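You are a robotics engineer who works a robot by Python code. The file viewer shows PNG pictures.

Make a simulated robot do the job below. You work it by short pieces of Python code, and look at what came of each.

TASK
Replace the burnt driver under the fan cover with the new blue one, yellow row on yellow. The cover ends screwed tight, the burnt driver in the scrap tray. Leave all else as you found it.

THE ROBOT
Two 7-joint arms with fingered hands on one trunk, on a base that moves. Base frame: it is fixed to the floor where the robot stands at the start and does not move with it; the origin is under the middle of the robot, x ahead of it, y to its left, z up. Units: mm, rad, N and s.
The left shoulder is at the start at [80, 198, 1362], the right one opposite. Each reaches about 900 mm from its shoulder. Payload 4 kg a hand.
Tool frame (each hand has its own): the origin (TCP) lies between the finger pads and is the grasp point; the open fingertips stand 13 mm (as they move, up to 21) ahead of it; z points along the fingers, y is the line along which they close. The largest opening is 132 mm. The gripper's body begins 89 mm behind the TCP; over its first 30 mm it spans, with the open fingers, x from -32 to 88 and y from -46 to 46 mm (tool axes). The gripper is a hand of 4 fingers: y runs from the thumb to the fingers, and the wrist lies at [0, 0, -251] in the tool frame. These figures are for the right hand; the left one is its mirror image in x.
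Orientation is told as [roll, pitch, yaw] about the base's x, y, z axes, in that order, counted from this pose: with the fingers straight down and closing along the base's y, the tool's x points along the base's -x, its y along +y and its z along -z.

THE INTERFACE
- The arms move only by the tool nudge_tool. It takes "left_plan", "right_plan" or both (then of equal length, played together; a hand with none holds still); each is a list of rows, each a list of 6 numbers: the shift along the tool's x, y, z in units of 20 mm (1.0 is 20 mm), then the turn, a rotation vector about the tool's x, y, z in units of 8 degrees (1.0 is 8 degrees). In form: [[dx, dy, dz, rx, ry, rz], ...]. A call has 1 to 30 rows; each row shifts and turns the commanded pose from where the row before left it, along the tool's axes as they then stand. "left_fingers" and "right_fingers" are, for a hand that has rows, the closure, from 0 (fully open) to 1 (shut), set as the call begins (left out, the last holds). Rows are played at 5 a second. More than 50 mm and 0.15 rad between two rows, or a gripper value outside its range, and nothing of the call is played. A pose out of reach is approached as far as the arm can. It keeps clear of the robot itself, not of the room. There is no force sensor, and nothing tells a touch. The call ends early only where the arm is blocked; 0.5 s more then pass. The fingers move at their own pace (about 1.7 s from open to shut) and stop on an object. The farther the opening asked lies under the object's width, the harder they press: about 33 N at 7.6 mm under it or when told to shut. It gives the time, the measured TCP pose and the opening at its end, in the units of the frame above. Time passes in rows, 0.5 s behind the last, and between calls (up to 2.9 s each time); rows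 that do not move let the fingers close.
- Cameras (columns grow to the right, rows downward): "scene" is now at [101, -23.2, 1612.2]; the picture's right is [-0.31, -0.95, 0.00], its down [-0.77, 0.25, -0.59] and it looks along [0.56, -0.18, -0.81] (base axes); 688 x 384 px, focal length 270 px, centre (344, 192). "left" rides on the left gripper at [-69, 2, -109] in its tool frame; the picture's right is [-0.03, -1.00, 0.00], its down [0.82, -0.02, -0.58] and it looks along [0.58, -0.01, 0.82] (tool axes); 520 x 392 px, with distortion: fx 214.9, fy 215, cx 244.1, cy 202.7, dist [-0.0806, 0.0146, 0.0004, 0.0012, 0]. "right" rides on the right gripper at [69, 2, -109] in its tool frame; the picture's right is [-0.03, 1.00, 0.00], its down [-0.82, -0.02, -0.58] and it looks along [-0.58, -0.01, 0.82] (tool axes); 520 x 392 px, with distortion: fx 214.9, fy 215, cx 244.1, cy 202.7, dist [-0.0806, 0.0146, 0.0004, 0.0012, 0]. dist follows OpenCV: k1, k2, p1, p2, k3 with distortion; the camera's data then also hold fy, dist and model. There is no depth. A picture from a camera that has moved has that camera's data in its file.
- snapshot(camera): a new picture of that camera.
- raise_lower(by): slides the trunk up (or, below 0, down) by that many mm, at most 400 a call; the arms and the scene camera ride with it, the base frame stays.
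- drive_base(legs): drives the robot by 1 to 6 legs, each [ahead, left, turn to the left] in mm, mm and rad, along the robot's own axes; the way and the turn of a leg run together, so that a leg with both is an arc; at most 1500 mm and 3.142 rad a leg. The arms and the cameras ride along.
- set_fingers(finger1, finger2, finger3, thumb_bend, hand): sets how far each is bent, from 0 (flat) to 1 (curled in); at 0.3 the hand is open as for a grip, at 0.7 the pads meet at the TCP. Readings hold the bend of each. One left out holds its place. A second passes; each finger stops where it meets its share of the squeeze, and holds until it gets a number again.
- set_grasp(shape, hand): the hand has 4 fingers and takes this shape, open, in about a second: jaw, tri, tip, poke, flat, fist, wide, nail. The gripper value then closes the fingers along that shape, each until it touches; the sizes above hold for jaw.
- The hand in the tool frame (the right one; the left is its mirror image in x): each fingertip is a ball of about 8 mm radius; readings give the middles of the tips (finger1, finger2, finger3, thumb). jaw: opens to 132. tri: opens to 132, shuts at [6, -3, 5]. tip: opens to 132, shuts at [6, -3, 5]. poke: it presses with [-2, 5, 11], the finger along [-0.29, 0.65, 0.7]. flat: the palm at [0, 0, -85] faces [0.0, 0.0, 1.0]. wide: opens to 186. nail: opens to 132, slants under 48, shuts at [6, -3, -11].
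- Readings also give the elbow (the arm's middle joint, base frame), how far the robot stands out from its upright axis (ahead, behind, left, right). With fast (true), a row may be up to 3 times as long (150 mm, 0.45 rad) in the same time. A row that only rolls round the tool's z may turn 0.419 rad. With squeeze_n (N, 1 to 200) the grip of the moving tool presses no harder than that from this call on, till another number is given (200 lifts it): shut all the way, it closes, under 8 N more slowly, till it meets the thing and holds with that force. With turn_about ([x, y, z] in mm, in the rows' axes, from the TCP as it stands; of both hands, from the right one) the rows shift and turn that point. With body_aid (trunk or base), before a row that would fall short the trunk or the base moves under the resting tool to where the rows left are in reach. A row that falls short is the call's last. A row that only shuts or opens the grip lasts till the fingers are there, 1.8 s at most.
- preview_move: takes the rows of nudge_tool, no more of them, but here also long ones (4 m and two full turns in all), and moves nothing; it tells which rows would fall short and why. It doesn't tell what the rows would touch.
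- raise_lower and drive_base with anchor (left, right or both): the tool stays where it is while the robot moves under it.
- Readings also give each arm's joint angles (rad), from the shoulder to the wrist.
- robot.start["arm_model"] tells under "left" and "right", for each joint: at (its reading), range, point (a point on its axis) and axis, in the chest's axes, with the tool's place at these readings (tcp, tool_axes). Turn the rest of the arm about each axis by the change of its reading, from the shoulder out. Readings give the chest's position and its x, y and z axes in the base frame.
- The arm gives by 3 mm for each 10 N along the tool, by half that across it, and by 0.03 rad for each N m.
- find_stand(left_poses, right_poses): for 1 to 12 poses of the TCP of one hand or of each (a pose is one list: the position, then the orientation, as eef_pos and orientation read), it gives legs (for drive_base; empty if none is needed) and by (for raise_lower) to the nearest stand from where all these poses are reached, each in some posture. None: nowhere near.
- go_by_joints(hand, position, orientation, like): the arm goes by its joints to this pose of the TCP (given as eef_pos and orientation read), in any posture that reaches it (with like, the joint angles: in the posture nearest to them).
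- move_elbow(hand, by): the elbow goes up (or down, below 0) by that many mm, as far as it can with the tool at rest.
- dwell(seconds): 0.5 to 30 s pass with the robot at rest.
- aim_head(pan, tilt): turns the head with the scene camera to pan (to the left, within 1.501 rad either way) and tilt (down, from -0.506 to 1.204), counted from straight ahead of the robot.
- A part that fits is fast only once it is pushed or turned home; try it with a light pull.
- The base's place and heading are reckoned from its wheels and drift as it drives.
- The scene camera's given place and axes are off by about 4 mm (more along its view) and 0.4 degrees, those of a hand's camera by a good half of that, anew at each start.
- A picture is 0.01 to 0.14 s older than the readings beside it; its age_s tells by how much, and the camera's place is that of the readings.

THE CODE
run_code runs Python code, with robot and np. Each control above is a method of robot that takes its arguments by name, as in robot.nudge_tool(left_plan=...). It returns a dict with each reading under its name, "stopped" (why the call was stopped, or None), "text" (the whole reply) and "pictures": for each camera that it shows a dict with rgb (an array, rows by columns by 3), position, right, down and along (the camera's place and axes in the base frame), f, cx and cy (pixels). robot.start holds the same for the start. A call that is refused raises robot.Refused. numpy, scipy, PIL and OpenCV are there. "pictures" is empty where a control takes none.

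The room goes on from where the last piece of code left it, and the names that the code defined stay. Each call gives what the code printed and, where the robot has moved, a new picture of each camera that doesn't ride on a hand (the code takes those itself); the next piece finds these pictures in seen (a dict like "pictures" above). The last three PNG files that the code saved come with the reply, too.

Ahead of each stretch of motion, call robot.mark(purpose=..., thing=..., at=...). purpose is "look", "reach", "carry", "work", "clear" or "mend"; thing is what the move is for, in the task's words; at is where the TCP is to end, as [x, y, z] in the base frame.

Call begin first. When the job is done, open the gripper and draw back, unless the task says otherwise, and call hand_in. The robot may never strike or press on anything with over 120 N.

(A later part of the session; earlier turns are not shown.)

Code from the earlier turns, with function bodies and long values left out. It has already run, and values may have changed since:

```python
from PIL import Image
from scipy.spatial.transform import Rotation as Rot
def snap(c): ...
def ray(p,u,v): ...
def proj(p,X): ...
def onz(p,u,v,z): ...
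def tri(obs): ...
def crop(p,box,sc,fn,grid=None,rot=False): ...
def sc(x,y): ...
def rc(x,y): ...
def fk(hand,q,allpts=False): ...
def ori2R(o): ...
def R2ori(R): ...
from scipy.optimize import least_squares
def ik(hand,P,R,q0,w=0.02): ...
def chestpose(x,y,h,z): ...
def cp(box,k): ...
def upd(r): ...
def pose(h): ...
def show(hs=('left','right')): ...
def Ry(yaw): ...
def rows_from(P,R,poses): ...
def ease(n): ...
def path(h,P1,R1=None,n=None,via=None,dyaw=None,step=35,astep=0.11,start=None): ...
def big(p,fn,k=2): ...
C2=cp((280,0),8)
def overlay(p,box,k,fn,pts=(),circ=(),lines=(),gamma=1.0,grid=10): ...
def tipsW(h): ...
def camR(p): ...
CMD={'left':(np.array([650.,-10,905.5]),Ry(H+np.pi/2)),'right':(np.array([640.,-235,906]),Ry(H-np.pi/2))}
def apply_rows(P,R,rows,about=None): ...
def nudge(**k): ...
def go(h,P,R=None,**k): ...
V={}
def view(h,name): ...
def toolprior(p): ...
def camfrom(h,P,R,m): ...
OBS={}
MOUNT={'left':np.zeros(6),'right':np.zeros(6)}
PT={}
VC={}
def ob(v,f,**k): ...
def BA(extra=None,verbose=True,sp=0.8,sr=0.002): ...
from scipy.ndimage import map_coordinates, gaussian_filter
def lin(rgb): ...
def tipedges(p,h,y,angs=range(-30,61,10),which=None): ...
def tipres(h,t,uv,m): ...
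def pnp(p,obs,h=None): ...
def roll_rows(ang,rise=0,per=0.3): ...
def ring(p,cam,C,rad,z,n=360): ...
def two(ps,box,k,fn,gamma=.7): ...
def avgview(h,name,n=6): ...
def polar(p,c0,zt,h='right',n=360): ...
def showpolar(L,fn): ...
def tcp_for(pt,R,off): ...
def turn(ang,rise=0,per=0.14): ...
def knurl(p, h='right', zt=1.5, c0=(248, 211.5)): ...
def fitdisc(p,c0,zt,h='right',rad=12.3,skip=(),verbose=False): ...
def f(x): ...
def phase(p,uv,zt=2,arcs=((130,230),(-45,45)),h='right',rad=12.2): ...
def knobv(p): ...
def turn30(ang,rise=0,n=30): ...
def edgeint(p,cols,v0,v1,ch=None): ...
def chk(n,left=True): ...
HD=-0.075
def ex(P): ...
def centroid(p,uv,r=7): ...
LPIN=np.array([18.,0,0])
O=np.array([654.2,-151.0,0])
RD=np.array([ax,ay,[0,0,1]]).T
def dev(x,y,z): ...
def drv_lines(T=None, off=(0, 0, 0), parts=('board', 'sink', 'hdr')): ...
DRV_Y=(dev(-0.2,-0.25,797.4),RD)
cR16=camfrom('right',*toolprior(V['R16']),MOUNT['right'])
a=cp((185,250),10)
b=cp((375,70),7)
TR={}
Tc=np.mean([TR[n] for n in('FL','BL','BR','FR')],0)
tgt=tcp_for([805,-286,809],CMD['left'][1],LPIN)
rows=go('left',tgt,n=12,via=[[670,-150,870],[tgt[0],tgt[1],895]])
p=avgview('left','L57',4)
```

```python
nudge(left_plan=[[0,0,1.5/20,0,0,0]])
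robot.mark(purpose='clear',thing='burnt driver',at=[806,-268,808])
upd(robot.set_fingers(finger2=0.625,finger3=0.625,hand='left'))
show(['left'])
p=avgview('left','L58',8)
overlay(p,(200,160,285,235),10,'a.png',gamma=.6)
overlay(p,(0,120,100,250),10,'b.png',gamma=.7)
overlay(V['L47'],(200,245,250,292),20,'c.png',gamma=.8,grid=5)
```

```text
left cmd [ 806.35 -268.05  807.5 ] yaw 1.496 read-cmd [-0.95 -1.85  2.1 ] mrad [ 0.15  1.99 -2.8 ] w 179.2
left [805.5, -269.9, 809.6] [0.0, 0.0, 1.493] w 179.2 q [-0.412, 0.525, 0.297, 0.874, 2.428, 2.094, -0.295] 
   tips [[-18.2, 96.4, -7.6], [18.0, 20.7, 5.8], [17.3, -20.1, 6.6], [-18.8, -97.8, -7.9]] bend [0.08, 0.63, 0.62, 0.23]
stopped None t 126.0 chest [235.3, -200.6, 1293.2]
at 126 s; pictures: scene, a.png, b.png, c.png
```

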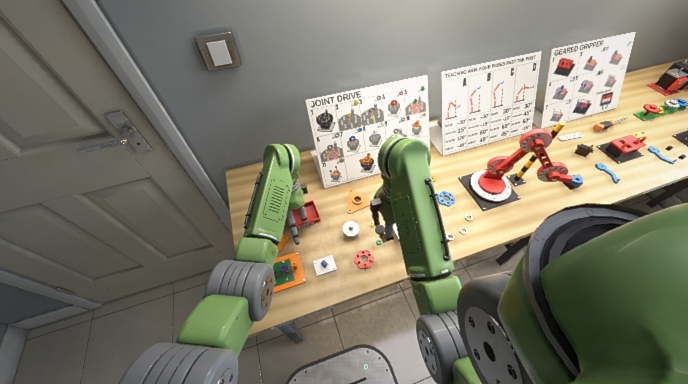

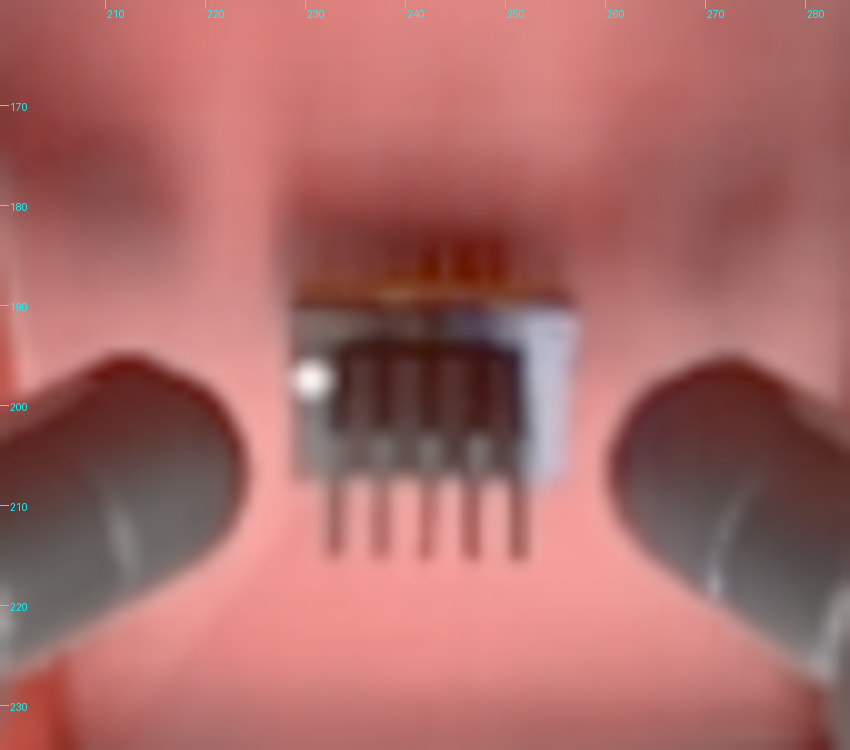

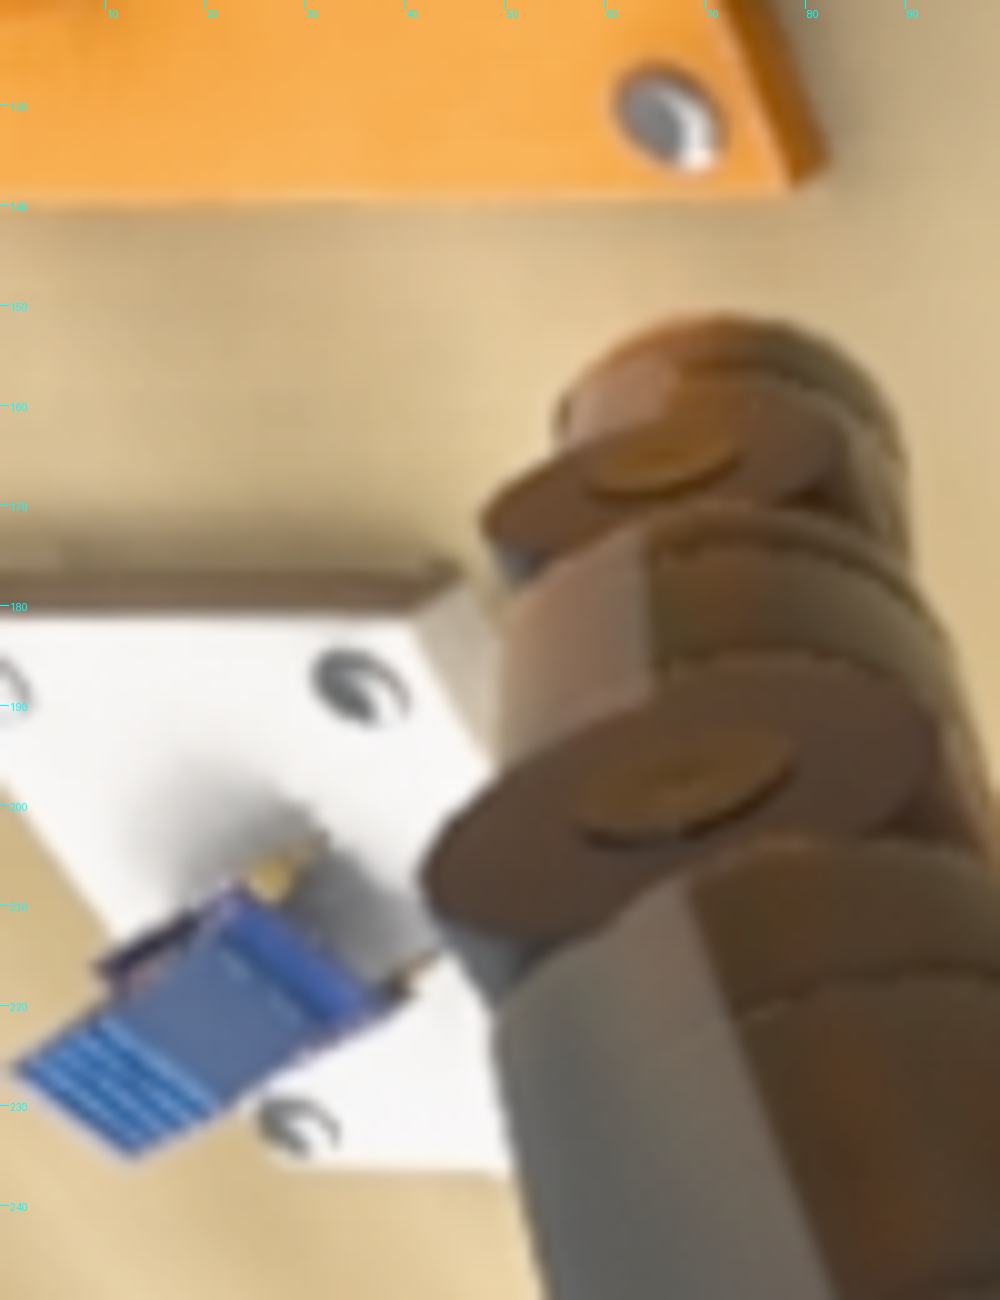

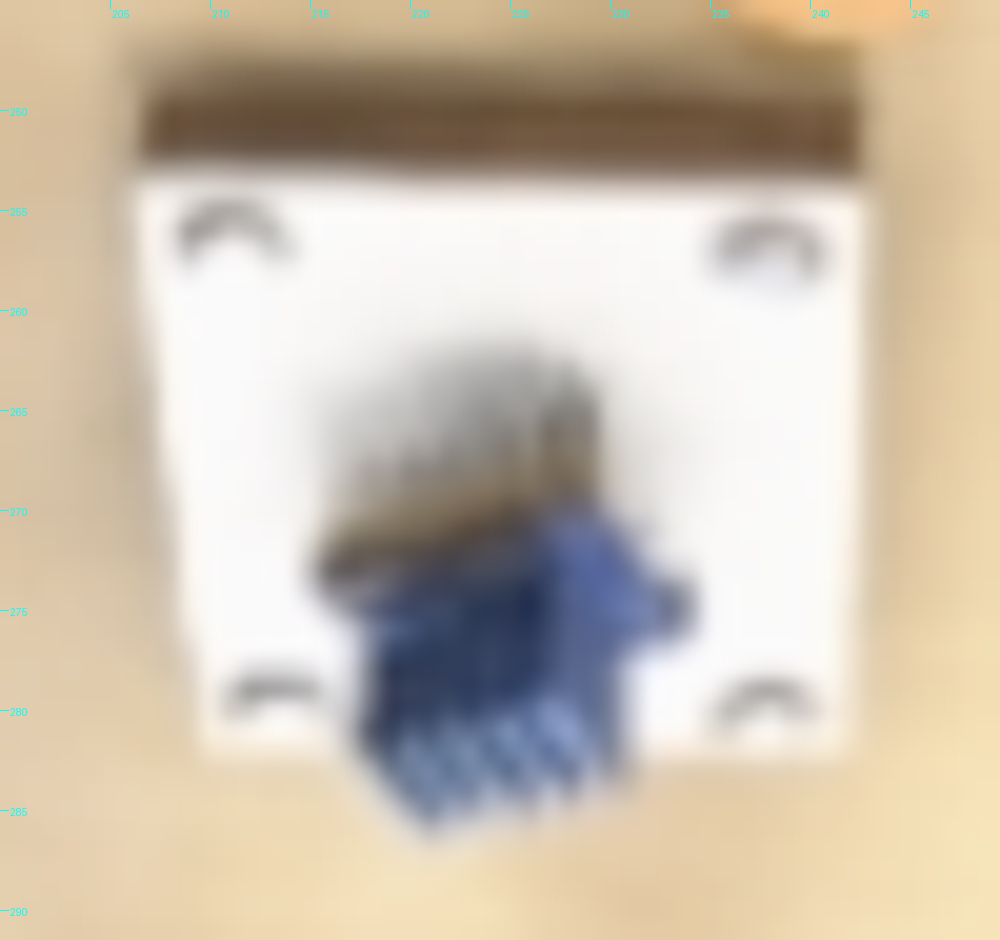

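```python
MP={'bFL':(-10.16,7.6,0),'bBL':(10.16,7.6,0),'bFR':(-10.16,-7.6,0),'bBR':(10.16,-7.6,0),'sFL':(-7,5.5,12.3),'sBL':(7,5.5,12.3),'sFR':(-7,-5.5,12.3),'sBR':(7,-5.5,12.3)}
def fitdrv(obs,x0,full=False):
    def T(x): return np.array(x[:3]),Rot.from_euler('z',x[3]).as_matrix()@(Rot.from_rotvec([x[4],x[5],0]).as_matrix() if full else np.eye(3))
    def f(x):
        P,R=T(x); return np.concatenate([proj(c,P+R@np.array(MP[n] if isinstance(n,str) else n))[0]-uv for c,n,uv in obs])
    r=least_squares(f,x0,loss='soft_l1',f_scale=.6); return r.x,T(r.x),r.fun.reshape(-1,2)
c=cp((180,0),6);d=cp((200,245),20);e=cp((0,120),10)
P,R,err=pnp(V['L58'],[('sBR',e(668,118)),('pBL',e(408,620))]);print(P,err)
c58=dict(camfrom('left',P,R,MOUNT['left']),rgb=V['L58']['rgb'])
obs=[(VC['R34'],n,c(*xy)) for n,xy in(('bBR',(430,335)),('bFR',(590,233)),('bFL',(645,372)),('bBL',(492,462)))]
obs+=[(VC['L2'],n,C2(*xy)) for n,xy in(('bBL',(785,308)),('bBR',(921,248)),('bFL',(806,490)))]
obs+=[(VC['L47'],n,d(*xy)) for n,xy in(('bFL',(318,575)),('bBL',(570,505)),('bBR',(695,625)),('sFL',(352,735)),('sFR',(430,840)),('sBR',(632,785)))]
obs+=[(c58,n,e(*xy)) for n,xy in(('bFL',(92,968)),('bBL',(238,878)),('sFL',(12,1072)),('sBL',(110,1015)),('sFR',(132,1162)),('sBR',(225,1110)))]
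x,NEW,res=fitdrv(obs,[620,-295,793,.35]);print(x,x[3]);print(res.T)
ims=[overlay(VC['R34'],(235,25,305,90),9,None,lines=drv_lines(NEW)),overlay(c58,(0,185,65,250),9,None,lines=drv_lines(NEW))]
def cat(ims,fn):
    o=Image.new('RGB',(sum(i.width for i in ims),max(i.height for i in ims))); x=0
    for i in ims: o.paste(i,(x,0)); x+=i.width
    o.save(fn)
cat(ims,'a.png')
```

```text
[ 804.58 -269.74  807.01] 0.3280144112275991
[ 622.99 -294.77  793.26    0.37] 0.3710413939119571
[[-0.35  0.24  0.43 -0.44  0.28 -0.21  0.26 -0.44  1.05  0.02 -0.12  0.12 -0.14  0.13 -0.36 -0.66 -0.49  0.22  0.85]
 [-0.05 -0.15 -0.38  0.32 -0.21 -0.05  0.12 -0.32 -0.82 -0.11  0.21 -0.35 -0.19 -0.43  0.47 -0.31 -0.16  0.22  0.31]]
at 126 s; pictures: a.png
```

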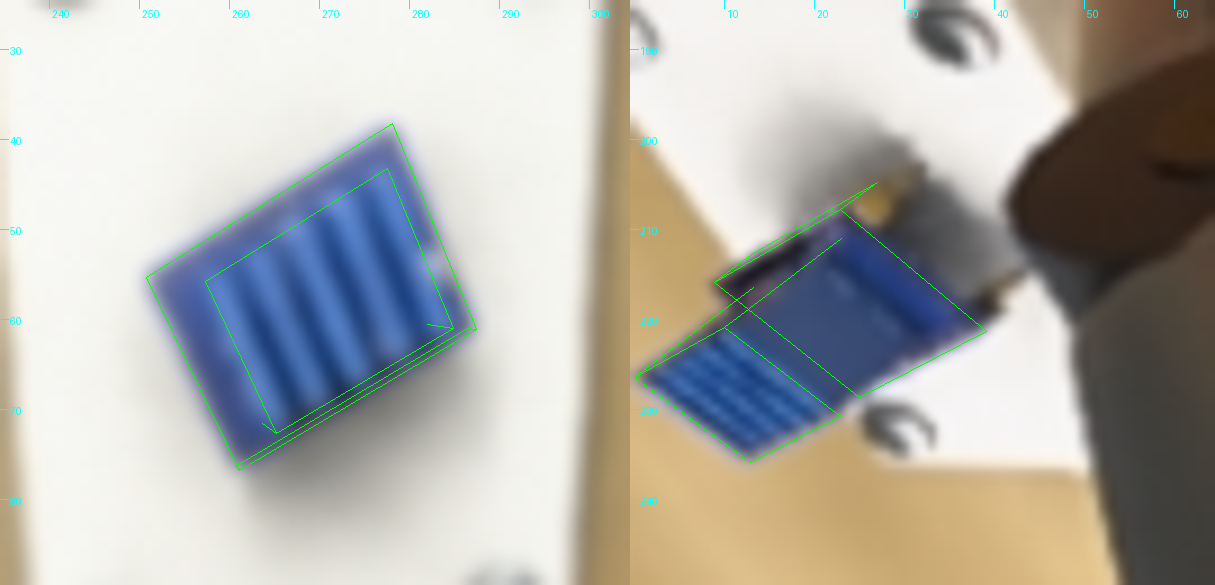

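```python
Rn=Ry(x[3]+np.pi/2); tgt=tcp_for([x[0],x[1],826],Rn,LPIN)
robot.mark(purpose='reach',thing='new blue driver',at=[float(tgt[0]),float(tgt[1]),808])
P0,Rs=CMD['left']
up=(P0+[0,0,14],Rs)
rows=rows_from(P0,Rs,[(P0+[0,0,4],Rs),up])+path('left',tgt,Rn,n=11,via=[P0+[-10,0,75],[tgt[0],tgt[1],880]],start=up)
print(robot.preview_move(left_plan=rows)['text'])
nudge(left_plan=rows)
show(['left'])
p=avgview('left','L59',8); big(p,'a.png')
cam=dict(camfrom('left',*toolprior(p),MOUNT['left']),rgb=p['rgb'])
cat([overlay(cam,(205,150,280,230),9,None,gamma=.8,lines=drv_lines(NEW),grid=5),overlay(cam,(205,150,280,230),9,None,gamma=.8,grid=5)],'b.png')
```

```text
every row is in reach
left fingertips at the last pose, as now bent (base frame): [[520.0, -296.0, 834.0], [604.0, -302.0, 821.0], [641.0, -288.0, 820.0], [701.0, -226.0, 835.0]]
left cmd [ 616.46 -277.99  826.  ] yaw 1.942 read-cmd [-0.86 -0.21  1.4 ] mrad [-0.93 -0.36 -2.84] w 179.1
left [615.6, -278.2, 827.4] [0.0, 0.001, 1.939] w 179.1 q [-0.67, -0.119, 0.621, 1.45, 2.119, 2.55, 0.101] 
   tips [[-18.2, 96.4, -7.6], [18.0, 21.3, 5.3], [18.2, -22.2, 5.7], [-18.8, -97.8, -7.9]] bend [0.08, 0.62, 0.62, 0.23]
stopped None t 129.0 chest [235.5, -201.3, 1293.2]
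at 129 s; pictures: scene, a.png, b.png
```

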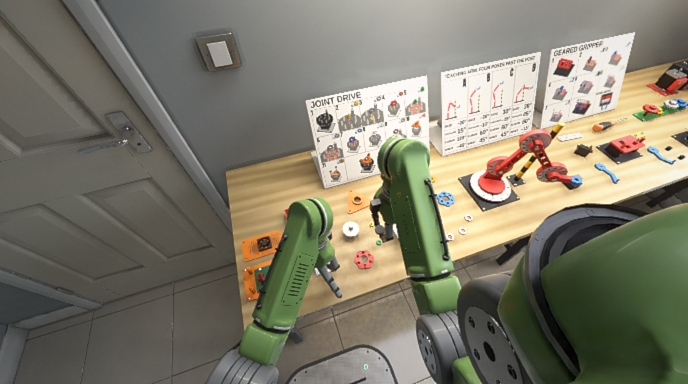

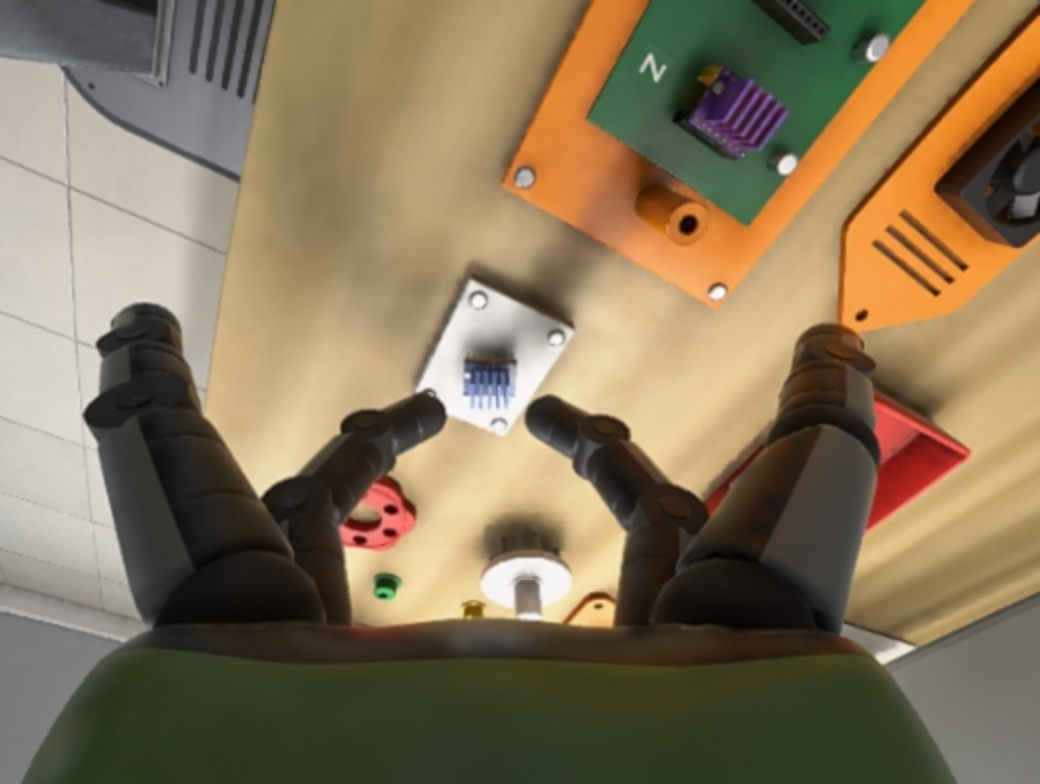

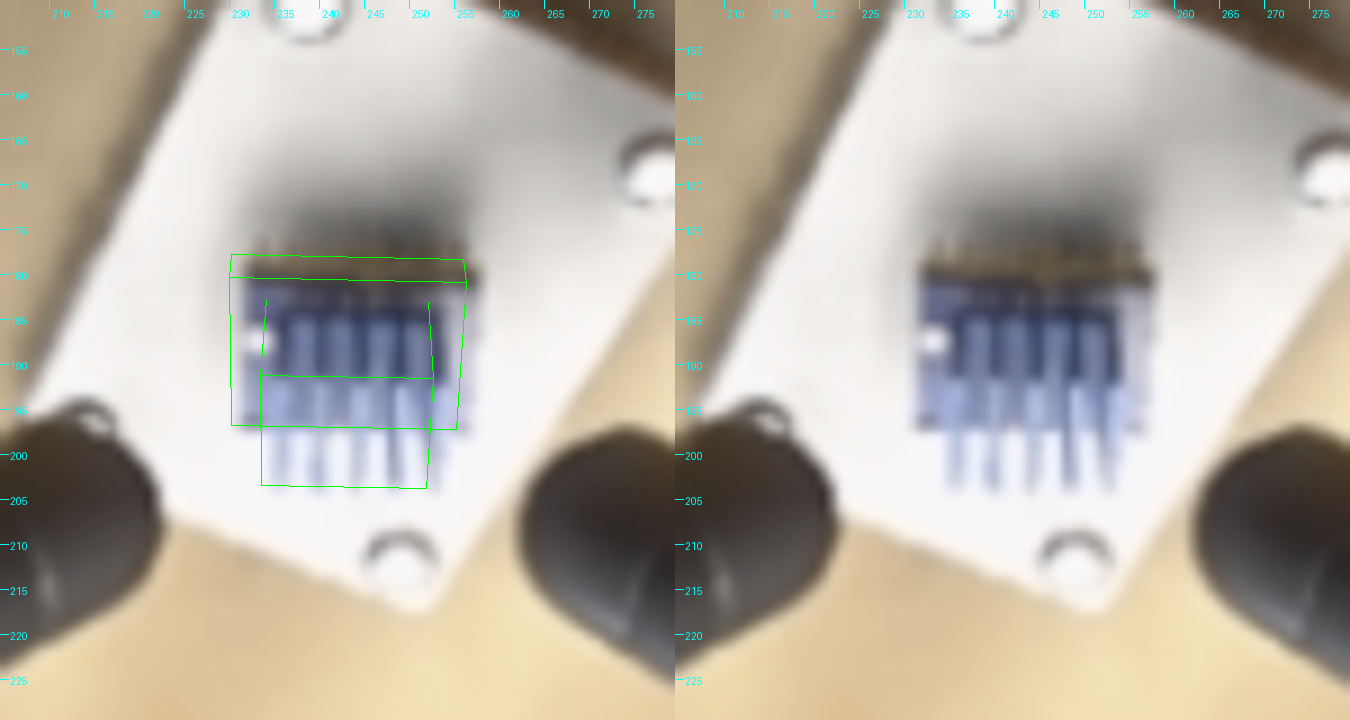

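```python
camT=camfrom('left',np.zeros(3),np.eye(3),MOUNT['left'])
p=V['L59'];P,R=toolprior(p)
# driver board-top centre in the tool frame, shifted by the seen pixel offset
Xt=R.T@(NEW[0]-P); uv=proj(camT,Xt)[0]+[1.6,.5]; Xs=onz(camT,*uv,Xt[2]); print(Xt,Xs)
P48,R48=toolprior(V['L48']);X48=R48.T@(DRV_Y[0]-P48); print('old',X48,onz(camT,*(proj(camT,X48)[0]+[.4,.1]),X48[2]))
Pc,Rc=CMD['left']
tgt=Pc+Rc@np.array([Xs[0]-18.0,Xs[1]+0.2,0]); tgt[2]=808.0; print(tgt)
nudge(left_plan=go('left',tgt,n=4))
p=avgview('left','L60',8)
overlay(p,(205,165,280,235),12,'a.png',gamma=.8,grid=5)
show(['left'])
```

```text
[18.61 -1.   33.07] [19.04 -2.29 33.07]
old [18.49 -0.07 16.43] [18.57 -0.36 16.43]
[ 618.78 -278.21  808.  ]
left cmd [ 618.78 -278.21  808.  ] yaw 1.942 read-cmd [-0.78 -0.59  0.7 ] mrad [ 0.21  2.23 -2.84] w 179.1
left [618.0, -278.8, 808.7] [0.002, -0.001, 1.939] w 179.1 q [-0.665, -0.089, 0.55, 1.45, 2.187, 2.463, 0.164] 
   tips [[-18.2, 96.4, -7.6], [18.0, 21.3, 5.3], [18.2, -22.2, 5.7], [-18.8, -97.8, -7.9]] bend [0.08, 0.62, 0.62, 0.23]
stopped None t 130.2 chest [235.5, -201.3, 1293.2]
at 130 s; pictures: scene, a.png
```

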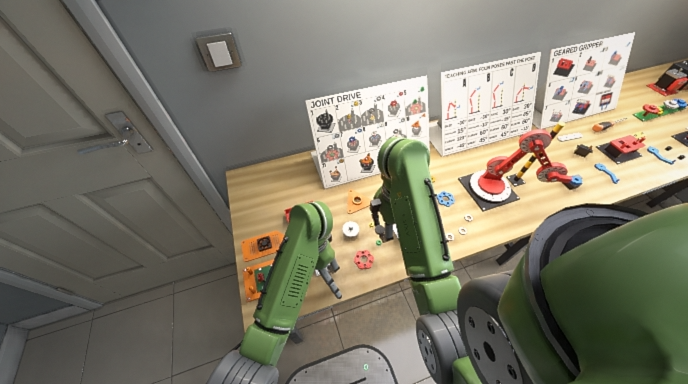

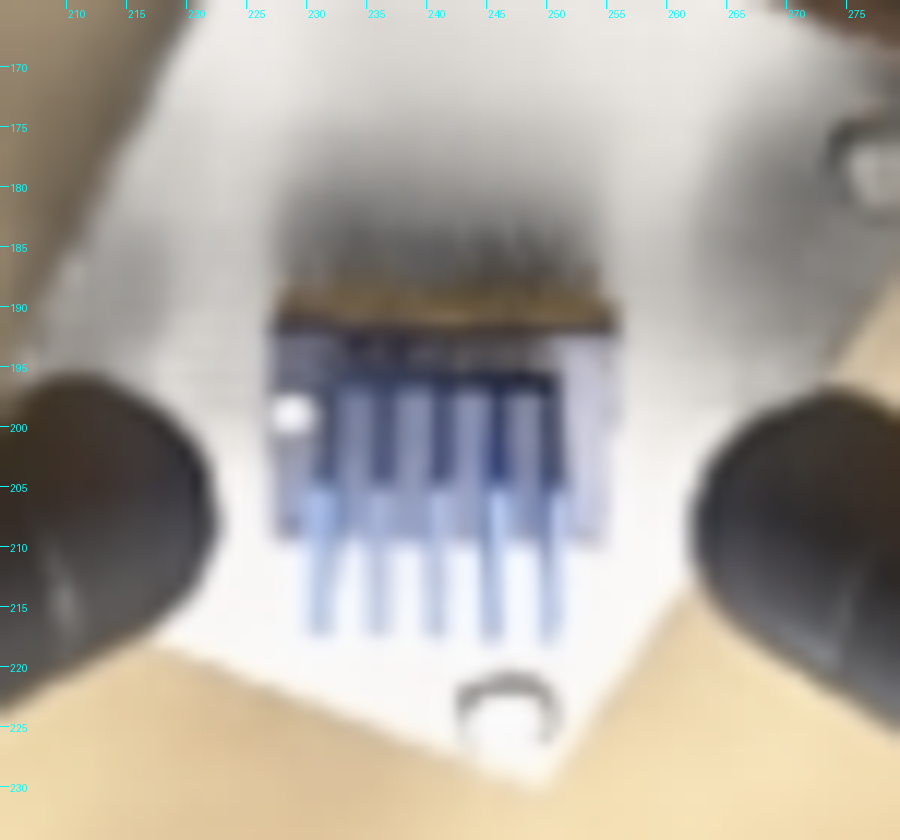

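```python
upd(robot.set_fingers(finger2=0.685,finger3=0.685,hand='left'))
show(['left'])
p=avgview('left','L61',8)
robot.mark(purpose='carry',thing='new blue driver',at=[655.7,-133.7,813])
nudge(left_plan=[[0,0,-d/20,0,0,0] for d in(2,5,8,5)])
show(['left'])
p=avgview('left','L62',8)
cat([overlay(V[v],(212,170,272,230),12,None,gamma=.8,grid=5) for v in('L61','L62')],'a.png')
p=avgview('right','R62',8); overlay(p,(205,205,285,275),12,'b.png',gamma=.8)
```

```text
left [617.5, -277.8, 810.8] [0.0, 0.005, 1.94] w 179.4 q [-0.663, -0.089, 0.553, 1.454, 2.187, 2.464, 0.161] 
   tips [[-18.2, 96.4, -7.6], [17.6, 12.1, 6.3], [17.9, -11.3, 4.8], [-18.3, -97.9, -8.7]] bend [0.08, 0.68, 0.68, 0.26]
stopped None t 131.5 chest [235.0, -201.1, 1293.2]
left cmd [ 618.78 -278.21  828.  ] yaw 1.942 read-cmd [-1.18 -0.89  0.1 ] mrad [-1.65  1.51 -4.84] w 180.1
left [617.6, -279.1, 828.1] [0.002, 0.001, 1.937] w 180.1 q [-0.665, -0.11, 0.623, 1.445, 2.117, 2.553, 0.094] 
   tips [[-18.2, 96.4, -7.6], [18.7, 10.7, 5.2], [17.9, -11.3, 4.8], [-18.4, -99.0, -9.4]] bend [0.08, 0.67, 0.68, 0.27]
stopped None t 132.5 chest [235.3, -201.2, 1293.2]
at 133 s; pictures: scene, a.png, b.png
```

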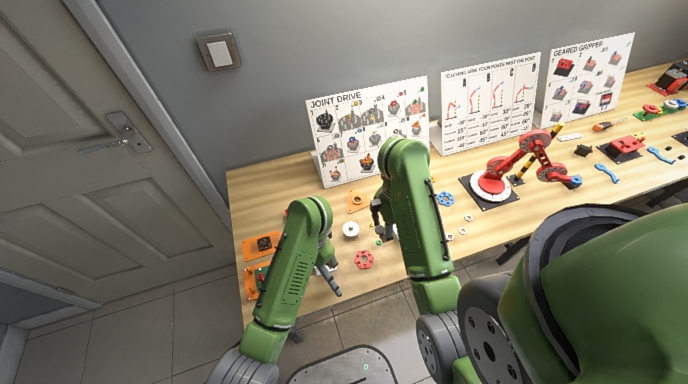

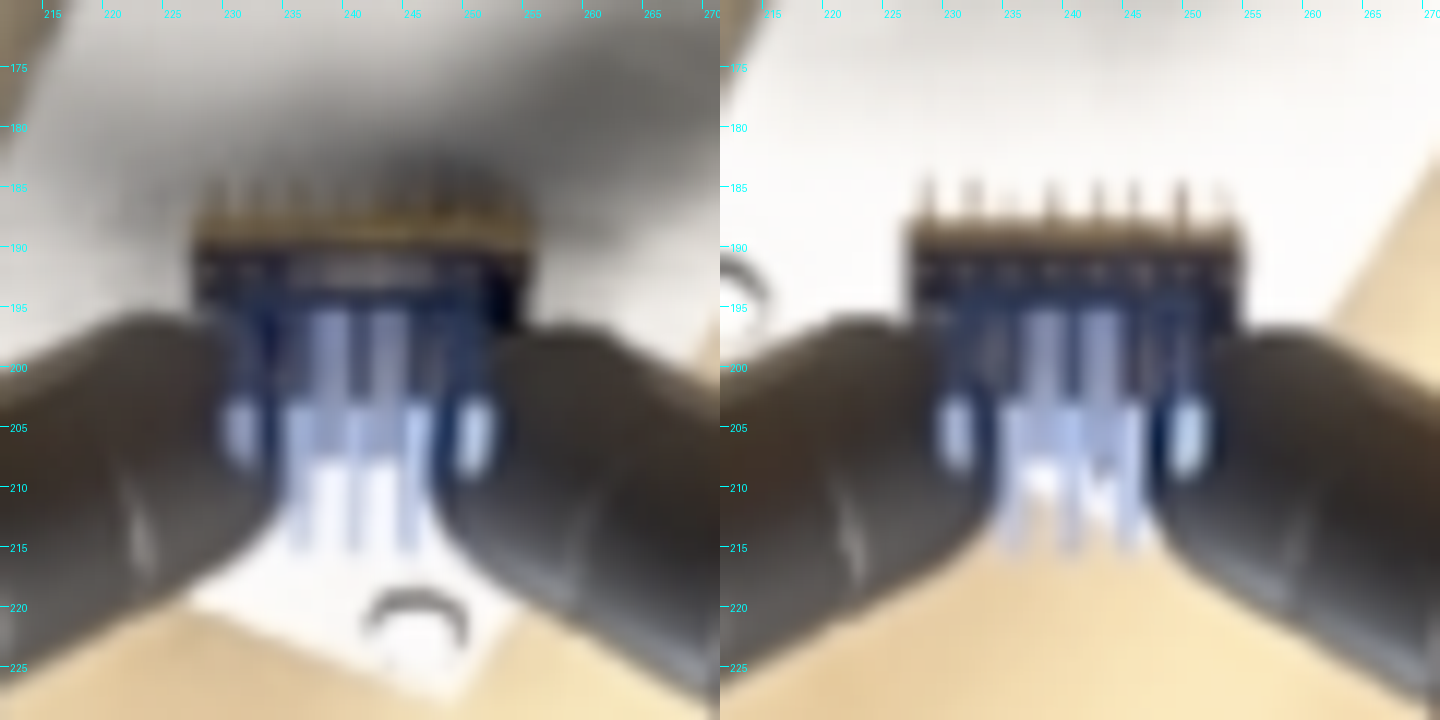

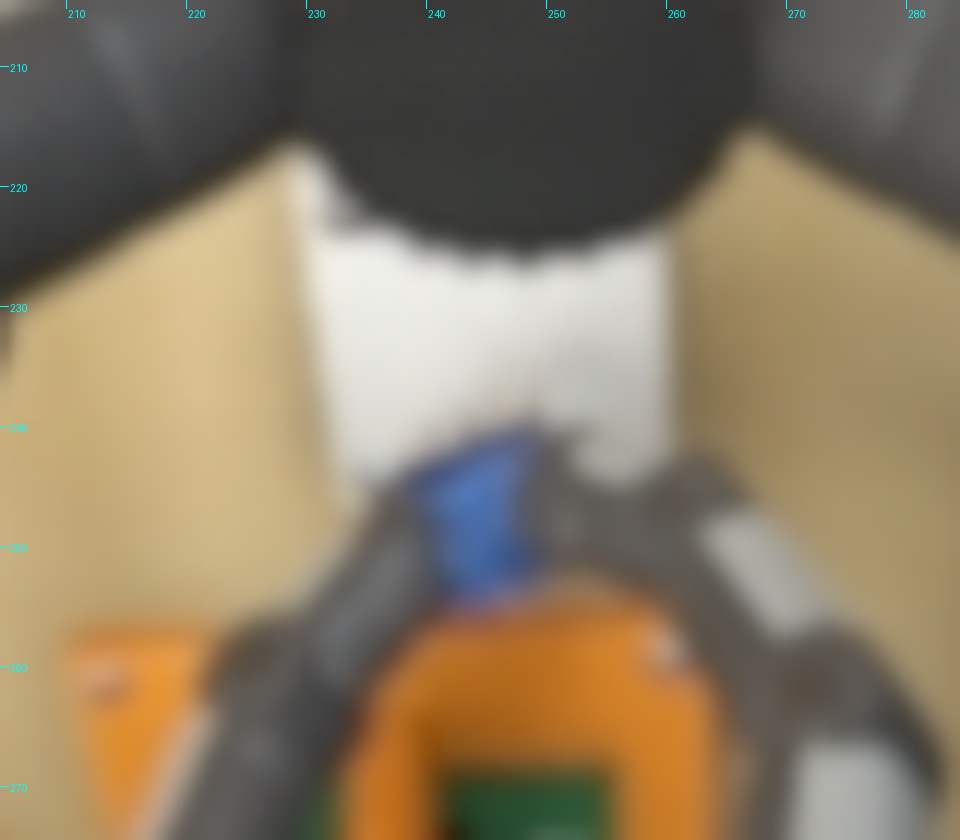

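```python
P0,Rs=CMD['left']
rows=go('left',[655.7,-133.7,828],Ry(HD+np.pi/2),n=12,via=[[622,-270,875],[655.7,-135,875]])
for i in range(len(rows)):
    P,R=apply_rows(P0,Rs,rows[:i+1]); print(P+R@np.array([18,0,28]),end=' ')
nudge(left_plan=rows)
show(['left'])
p=avgview('left','L63',10)
cat([overlay(V[v],(212,160,272,225),12,None,gamma=.55,grid=5) for v in('L63','L55')],'a.png')
big(p,'b.png')
```

```text
[ 625.91 -292.02  808.52] [ 627.57 -284.38  817.61] [ 630.17 -272.42  825.2 ] [ 633.37 -257.47  830.66] [ 636.93 -240.7   833.99] [ 640.63 -223.02  835.24] [ 644.31 -205.28  834.41] [ 647.77 -188.31  831.44] [ 650.81 -173.1   826.17] [ 653.13 -160.97  818.47] [ 654.32 -153.68  808.87] [ 654.35 -151.65  800.  ] left cmd [ 655.7 -133.7  828. ] yaw 1.496 read-cmd [-1.1 -0.2  0.6] mrad [-1.    0.07  2.2 ] w 180.1
left [654.6, -133.9, 828.6] [0.0, 0.001, 1.498] w 180.1 q [-0.276, -0.368, 0.838, 1.457, 2.166, 2.491, -0.688] 
   tips [[-18.2, 96.4, -7.6], [18.7, 10.7, 5.2], [17.9, -11.3, 4.8], [-18.4, -99.0, -9.4]] bend [0.08, 0.67, 0.68, 0.27]
stopped None t 135.4 chest [235.7, -200.0, 1297.5]
at 135 s; pictures: scene, a.png, b.png
```

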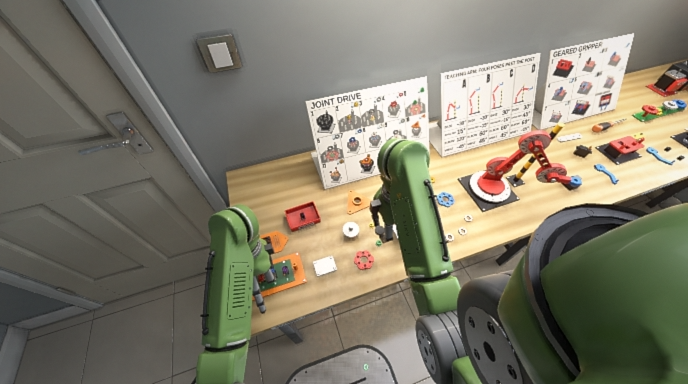

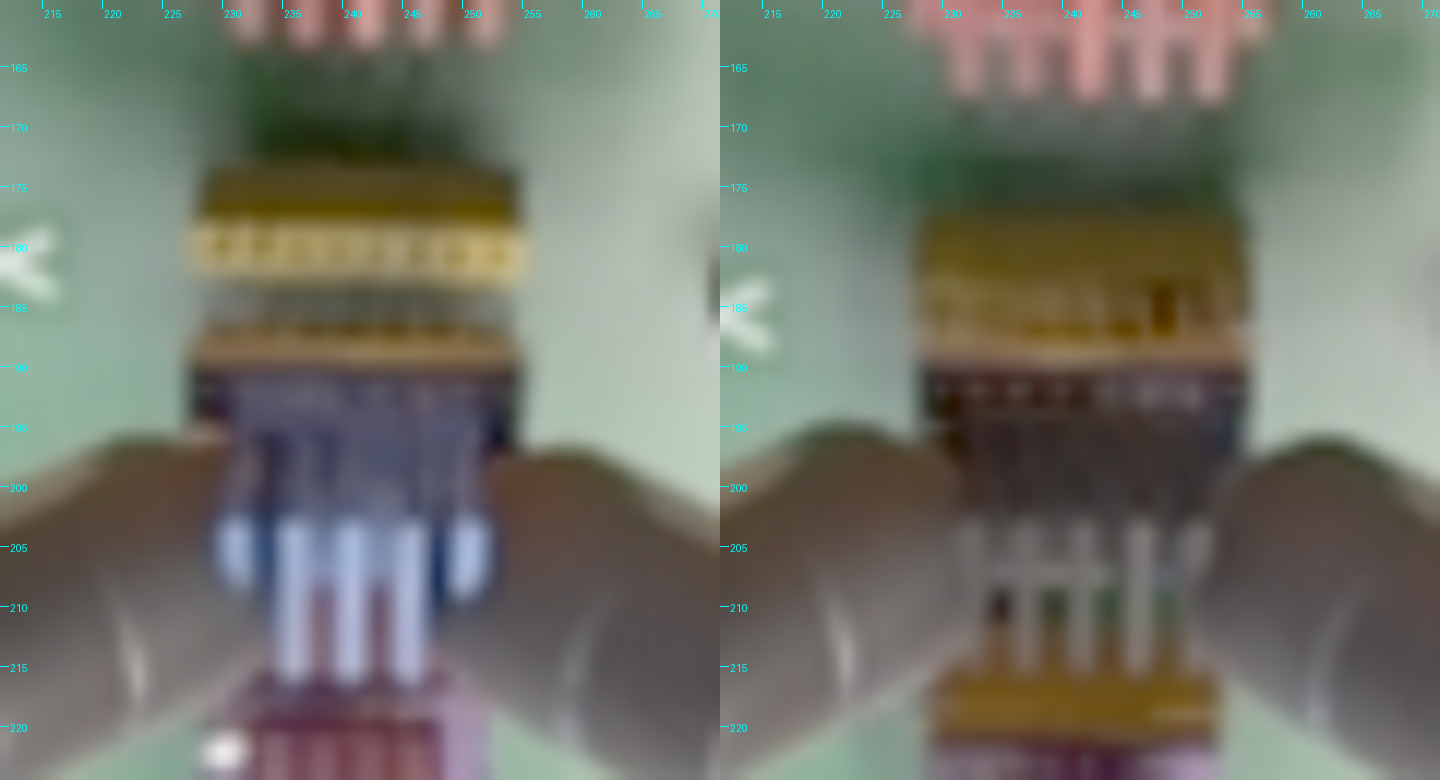

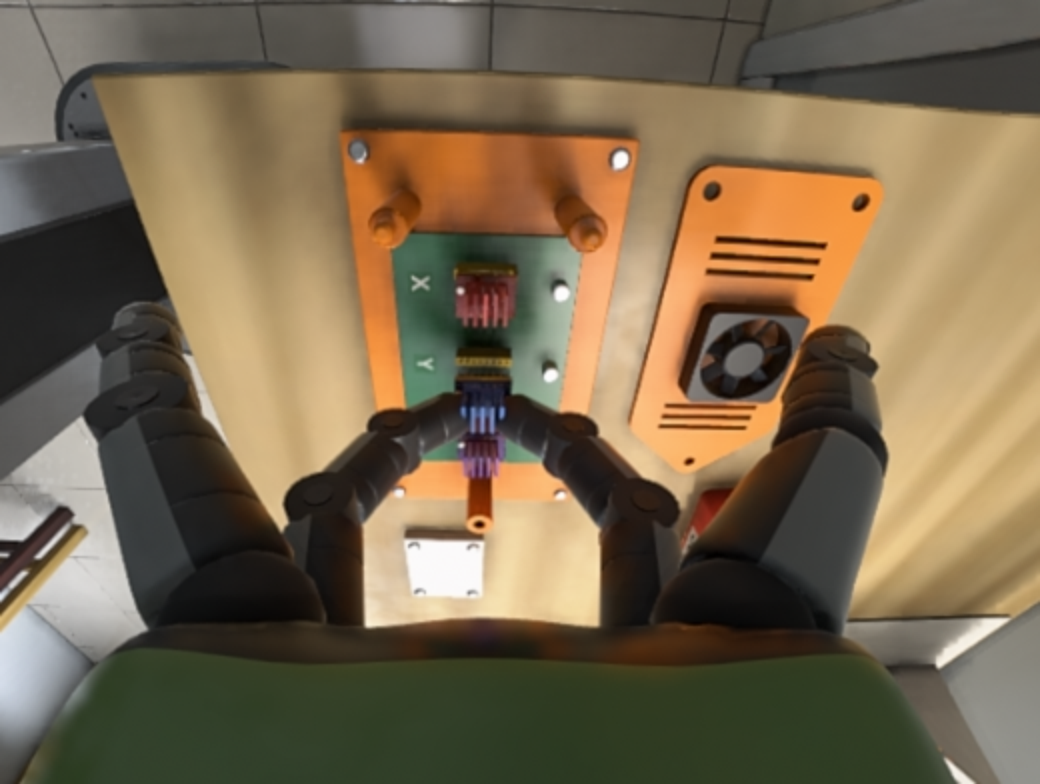

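```python
def G(p): return p.get('avg',p['rgb']).astype(np.float32)
def track(pref,camref,p,cam,X,half=7,zplane=True):
    # find world point X in p by matching a patch warped from pref (patch taken as lying in the horizontal plane through X)
    s=0.4; k=int(half/s); gx,gy=np.meshgrid(np.arange(-k,k+1)*s,np.arange(-k,k+1)*s)
    W=np.c_[X[0]+gx.ravel(),X[1]+gy.ravel(),np.full(gx.size,X[2])]
    def smp(img,uv): return np.stack([map_coordinates(img[...,c],[uv[:,1],uv[:,0]],order=1) for c in range(3)],-1)
    A_=smp(gaussian_filter(G(pref),(.6,.6,0)),proj(camref,W)); uv0=proj(cam,W); B_=gaussian_filter(G(p),(.6,.6,0))
    wgt=np.exp(-(gx**2+gy**2).ravel()/(2*(half*.6)**2))
    def res(d):
        b=smp(B_,uv0+d); out=[]
        for c in range(3):
            M=np.c_[A_[:,c],np.ones(len(b)),gx.ravel(),gy.ravel()]*wgt[:,None]; y=b[:,c]*wgt
            out.append(y-M@np.linalg.lstsq(M,y,rcond=None)[0])
        return np.concatenate(out)
    def ncc(d):
        b=smp(B_,uv0+d); a=(A_-A_.mean(0))*wgt[:,None]; b=(b-b.mean(0))*wgt[:,None]; return (a*b).sum()/np.sqrt((a*a).sum()*(b*b).sum())
    best=max(((ncc(np.array([i,j],float)),i,j) for i in range(-4,5) for j in range(-4,5)))
    from scipy.optimize import minimize
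    r=minimize(lambda d:-ncc(d),np.array(best[1:],float),method='Nelder-Mead',options=dict(xatol=.01,fatol=1e-6,initial_simplex=np.array(best[1:])+np.array([[0,0],[.5,0],[0,.5]])))
    return proj(cam,X)[0]+r.x,-r.fun
FE={n:PT[n] for n in('sFL','sBL','sFR','sBR','capX','labY')}
FE['labX']=onz(VC['L47'],*OBS['labX']['L47'],785.3)
FE['sinkX']=(PT['Xf3L']+PT['Xf3R'])/2
FE['post']=np.array([649.2,-215.0,815.7])
FE['pcbF']=dev(-30,55,785.3)
del FE['pcbF']
def locate(p,feats=FE,ref='L47',verbose=False,sr=3):
    h=p['hand']; P0,R0_=toolprior(p); cam=camfrom(h,P0,R0_,MOUNT[h]); ob_=[]
    for n,X in feats.items():
        uv,q=track(V[ref],VC[ref],p,cam,X,half=5 if n[0]=='s' and n!='sinkX' else 6)
        if q>0.8: ob_.append((n,X,uv))
        elif verbose: print('skip',n,round(q,2))
    X=np.array([o[1] for o in ob_]);uv=np.array([o[2] for o in ob_])
    def f(d):
        c=camfrom(h,P0+d[:3],Rot.from_rotvec(d[3:]/1000).as_matrix()@R0_,MOUNT[h])
        return np.r_[((proj(c,X)-uv)/0.2).ravel(),d[:3]/3,d[3:]/sr]
    r=least_squares(f,np.zeros(6),loss='soft_l1'); d=r.x
    P,R=P0+d[:3],Rot.from_rotvec(d[3:]/1000).as_matrix()@R0_
    if verbose: print({o[0]:round(float(np.linalg.norm(e)),2) for o,e in zip(ob_,r.fun[:-6].reshape(-1,2)*.2)})
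    return P,R
LOC={}
for v in('L48','L49','L55','L56','L63'):
    LOC[v]=locate(V[v],verbose=True); P,R=LOC[v]
    print(v,P,R2ori(R)*1000,'cmd',V[v]['cmd'][0],'pinch pt in dev',RD.T@(P+R@np.array([18,0,18])-O))
```

```text
{'sFL': 0.11, 'sBL': 0.22, 'sFR': 0.26, 'sBR': 0.18, 'capX': 0.03, 'labY': 0.31, 'labX': 0.17, 'sinkX': 1.11, 'post': 0.33}
L48 [ 655.04 -132.89  813.44] [  -0.5    -1.11 1492.9 ] cmd [ 655.7 -133.7  813. ] pinch pt in dev [ -0.57   0.14 795.42]
skip sinkX 0.71
{'sFL': 0.04, 'sBL': 0.05, 'sFR': 0.21, 'sBR': 0.15, 'capX': 0.16, 'labY': 0.32, 'labX': 0.06, 'post': 0.26}
L49 [ 654.88 -132.87  813.74] [  -1.54    1.86 1493.12] cmd [ 655.7 -133.7  813. ] pinch pt in dev [ -0.7    0.1  795.77]
{'sFL': 0.18, 'sBL': 0.1, 'sFR': 0.23, 'sBR': 0.23, 'capX': 0.24, 'labY': 0.26, 'labX': 0.02, 'sinkX': 1.81, 'post': 0.16}
L55 [ 655.43 -133.21  821.3 ] [  -0.89    0.62 1492.97] cmd [ 655.7 -133.7  820.3] pinch pt in dev [ -0.14  -0.18 803.31]
skip sBR 0.67
{'sFL': 0.09, 'sBL': 0.1, 'sFR': 7.36, 'capX': 0.25, 'labY': 0.17, 'labX': 0.07, 'sinkX': 4.38, 'post': 0.22}
L56 [ 655.04 -133.13  845.46] [   1.79    1.52 1494.45] cmd [ 655.7 -133.7  845.3] pinch pt in dev [ -0.56  -0.14 827.48]
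skip sinkX 0.71
{'sFL': 0.16, 'sBL': 0.02, 'sFR': 0.07, 'sBR': 0.35, 'capX': 0.14, 'labY': 0.2, 'labX': 0.11, 'post': 0.12}
L63 [ 655.6  -133.49  827.26] [  -1.21    4.19 1498.81] cmd [ 655.7 -133.7  828. ] pinch pt in dev [  0.16  -0.51 809.34]
at 135 s; pictures: none, as the robot has not moved
```

```python
overlay(V['L61'],(195,125,310,240),9,'a.png',gamma=1.5,grid=5)
overlay(V['L60'],(195,125,310,240),9,'b.png',gamma=1.5,grid=5)
# add L59 to the world by marks, then track the pad's and base's screws from it
FE2={n:PT[n] for n in('sFR','sBR')}; FE2['labZ']=PT['labZ']; FE2['post']=FE['post']
cam59=camfrom('left',*toolprior(V['L59']),MOUNT['left'])
print({n:proj(cam59,X)[0]*2+.5 for n,X in list(FE2.items())+[(k,PT[k]) for k in('pFL','pBL','pBR')]})
overlay(V['L59'],(200,70,380,225),7,'c.png',gamma=1.0,grid=10)
```

```text
{'sFR': array([520.86, 179.43]), 'sBR': array([712.67, 293.71]), 'labZ': array([648.56,  69.87]), 'post': array([684.51, 225.89]), 'pFL': array([466.78, 279.38]), 'pBL': array([573.33, 330.86]), 'pBR': array([501.52, 436.63])}
at 135 s; pictures: a.png, b.png, c.png
```

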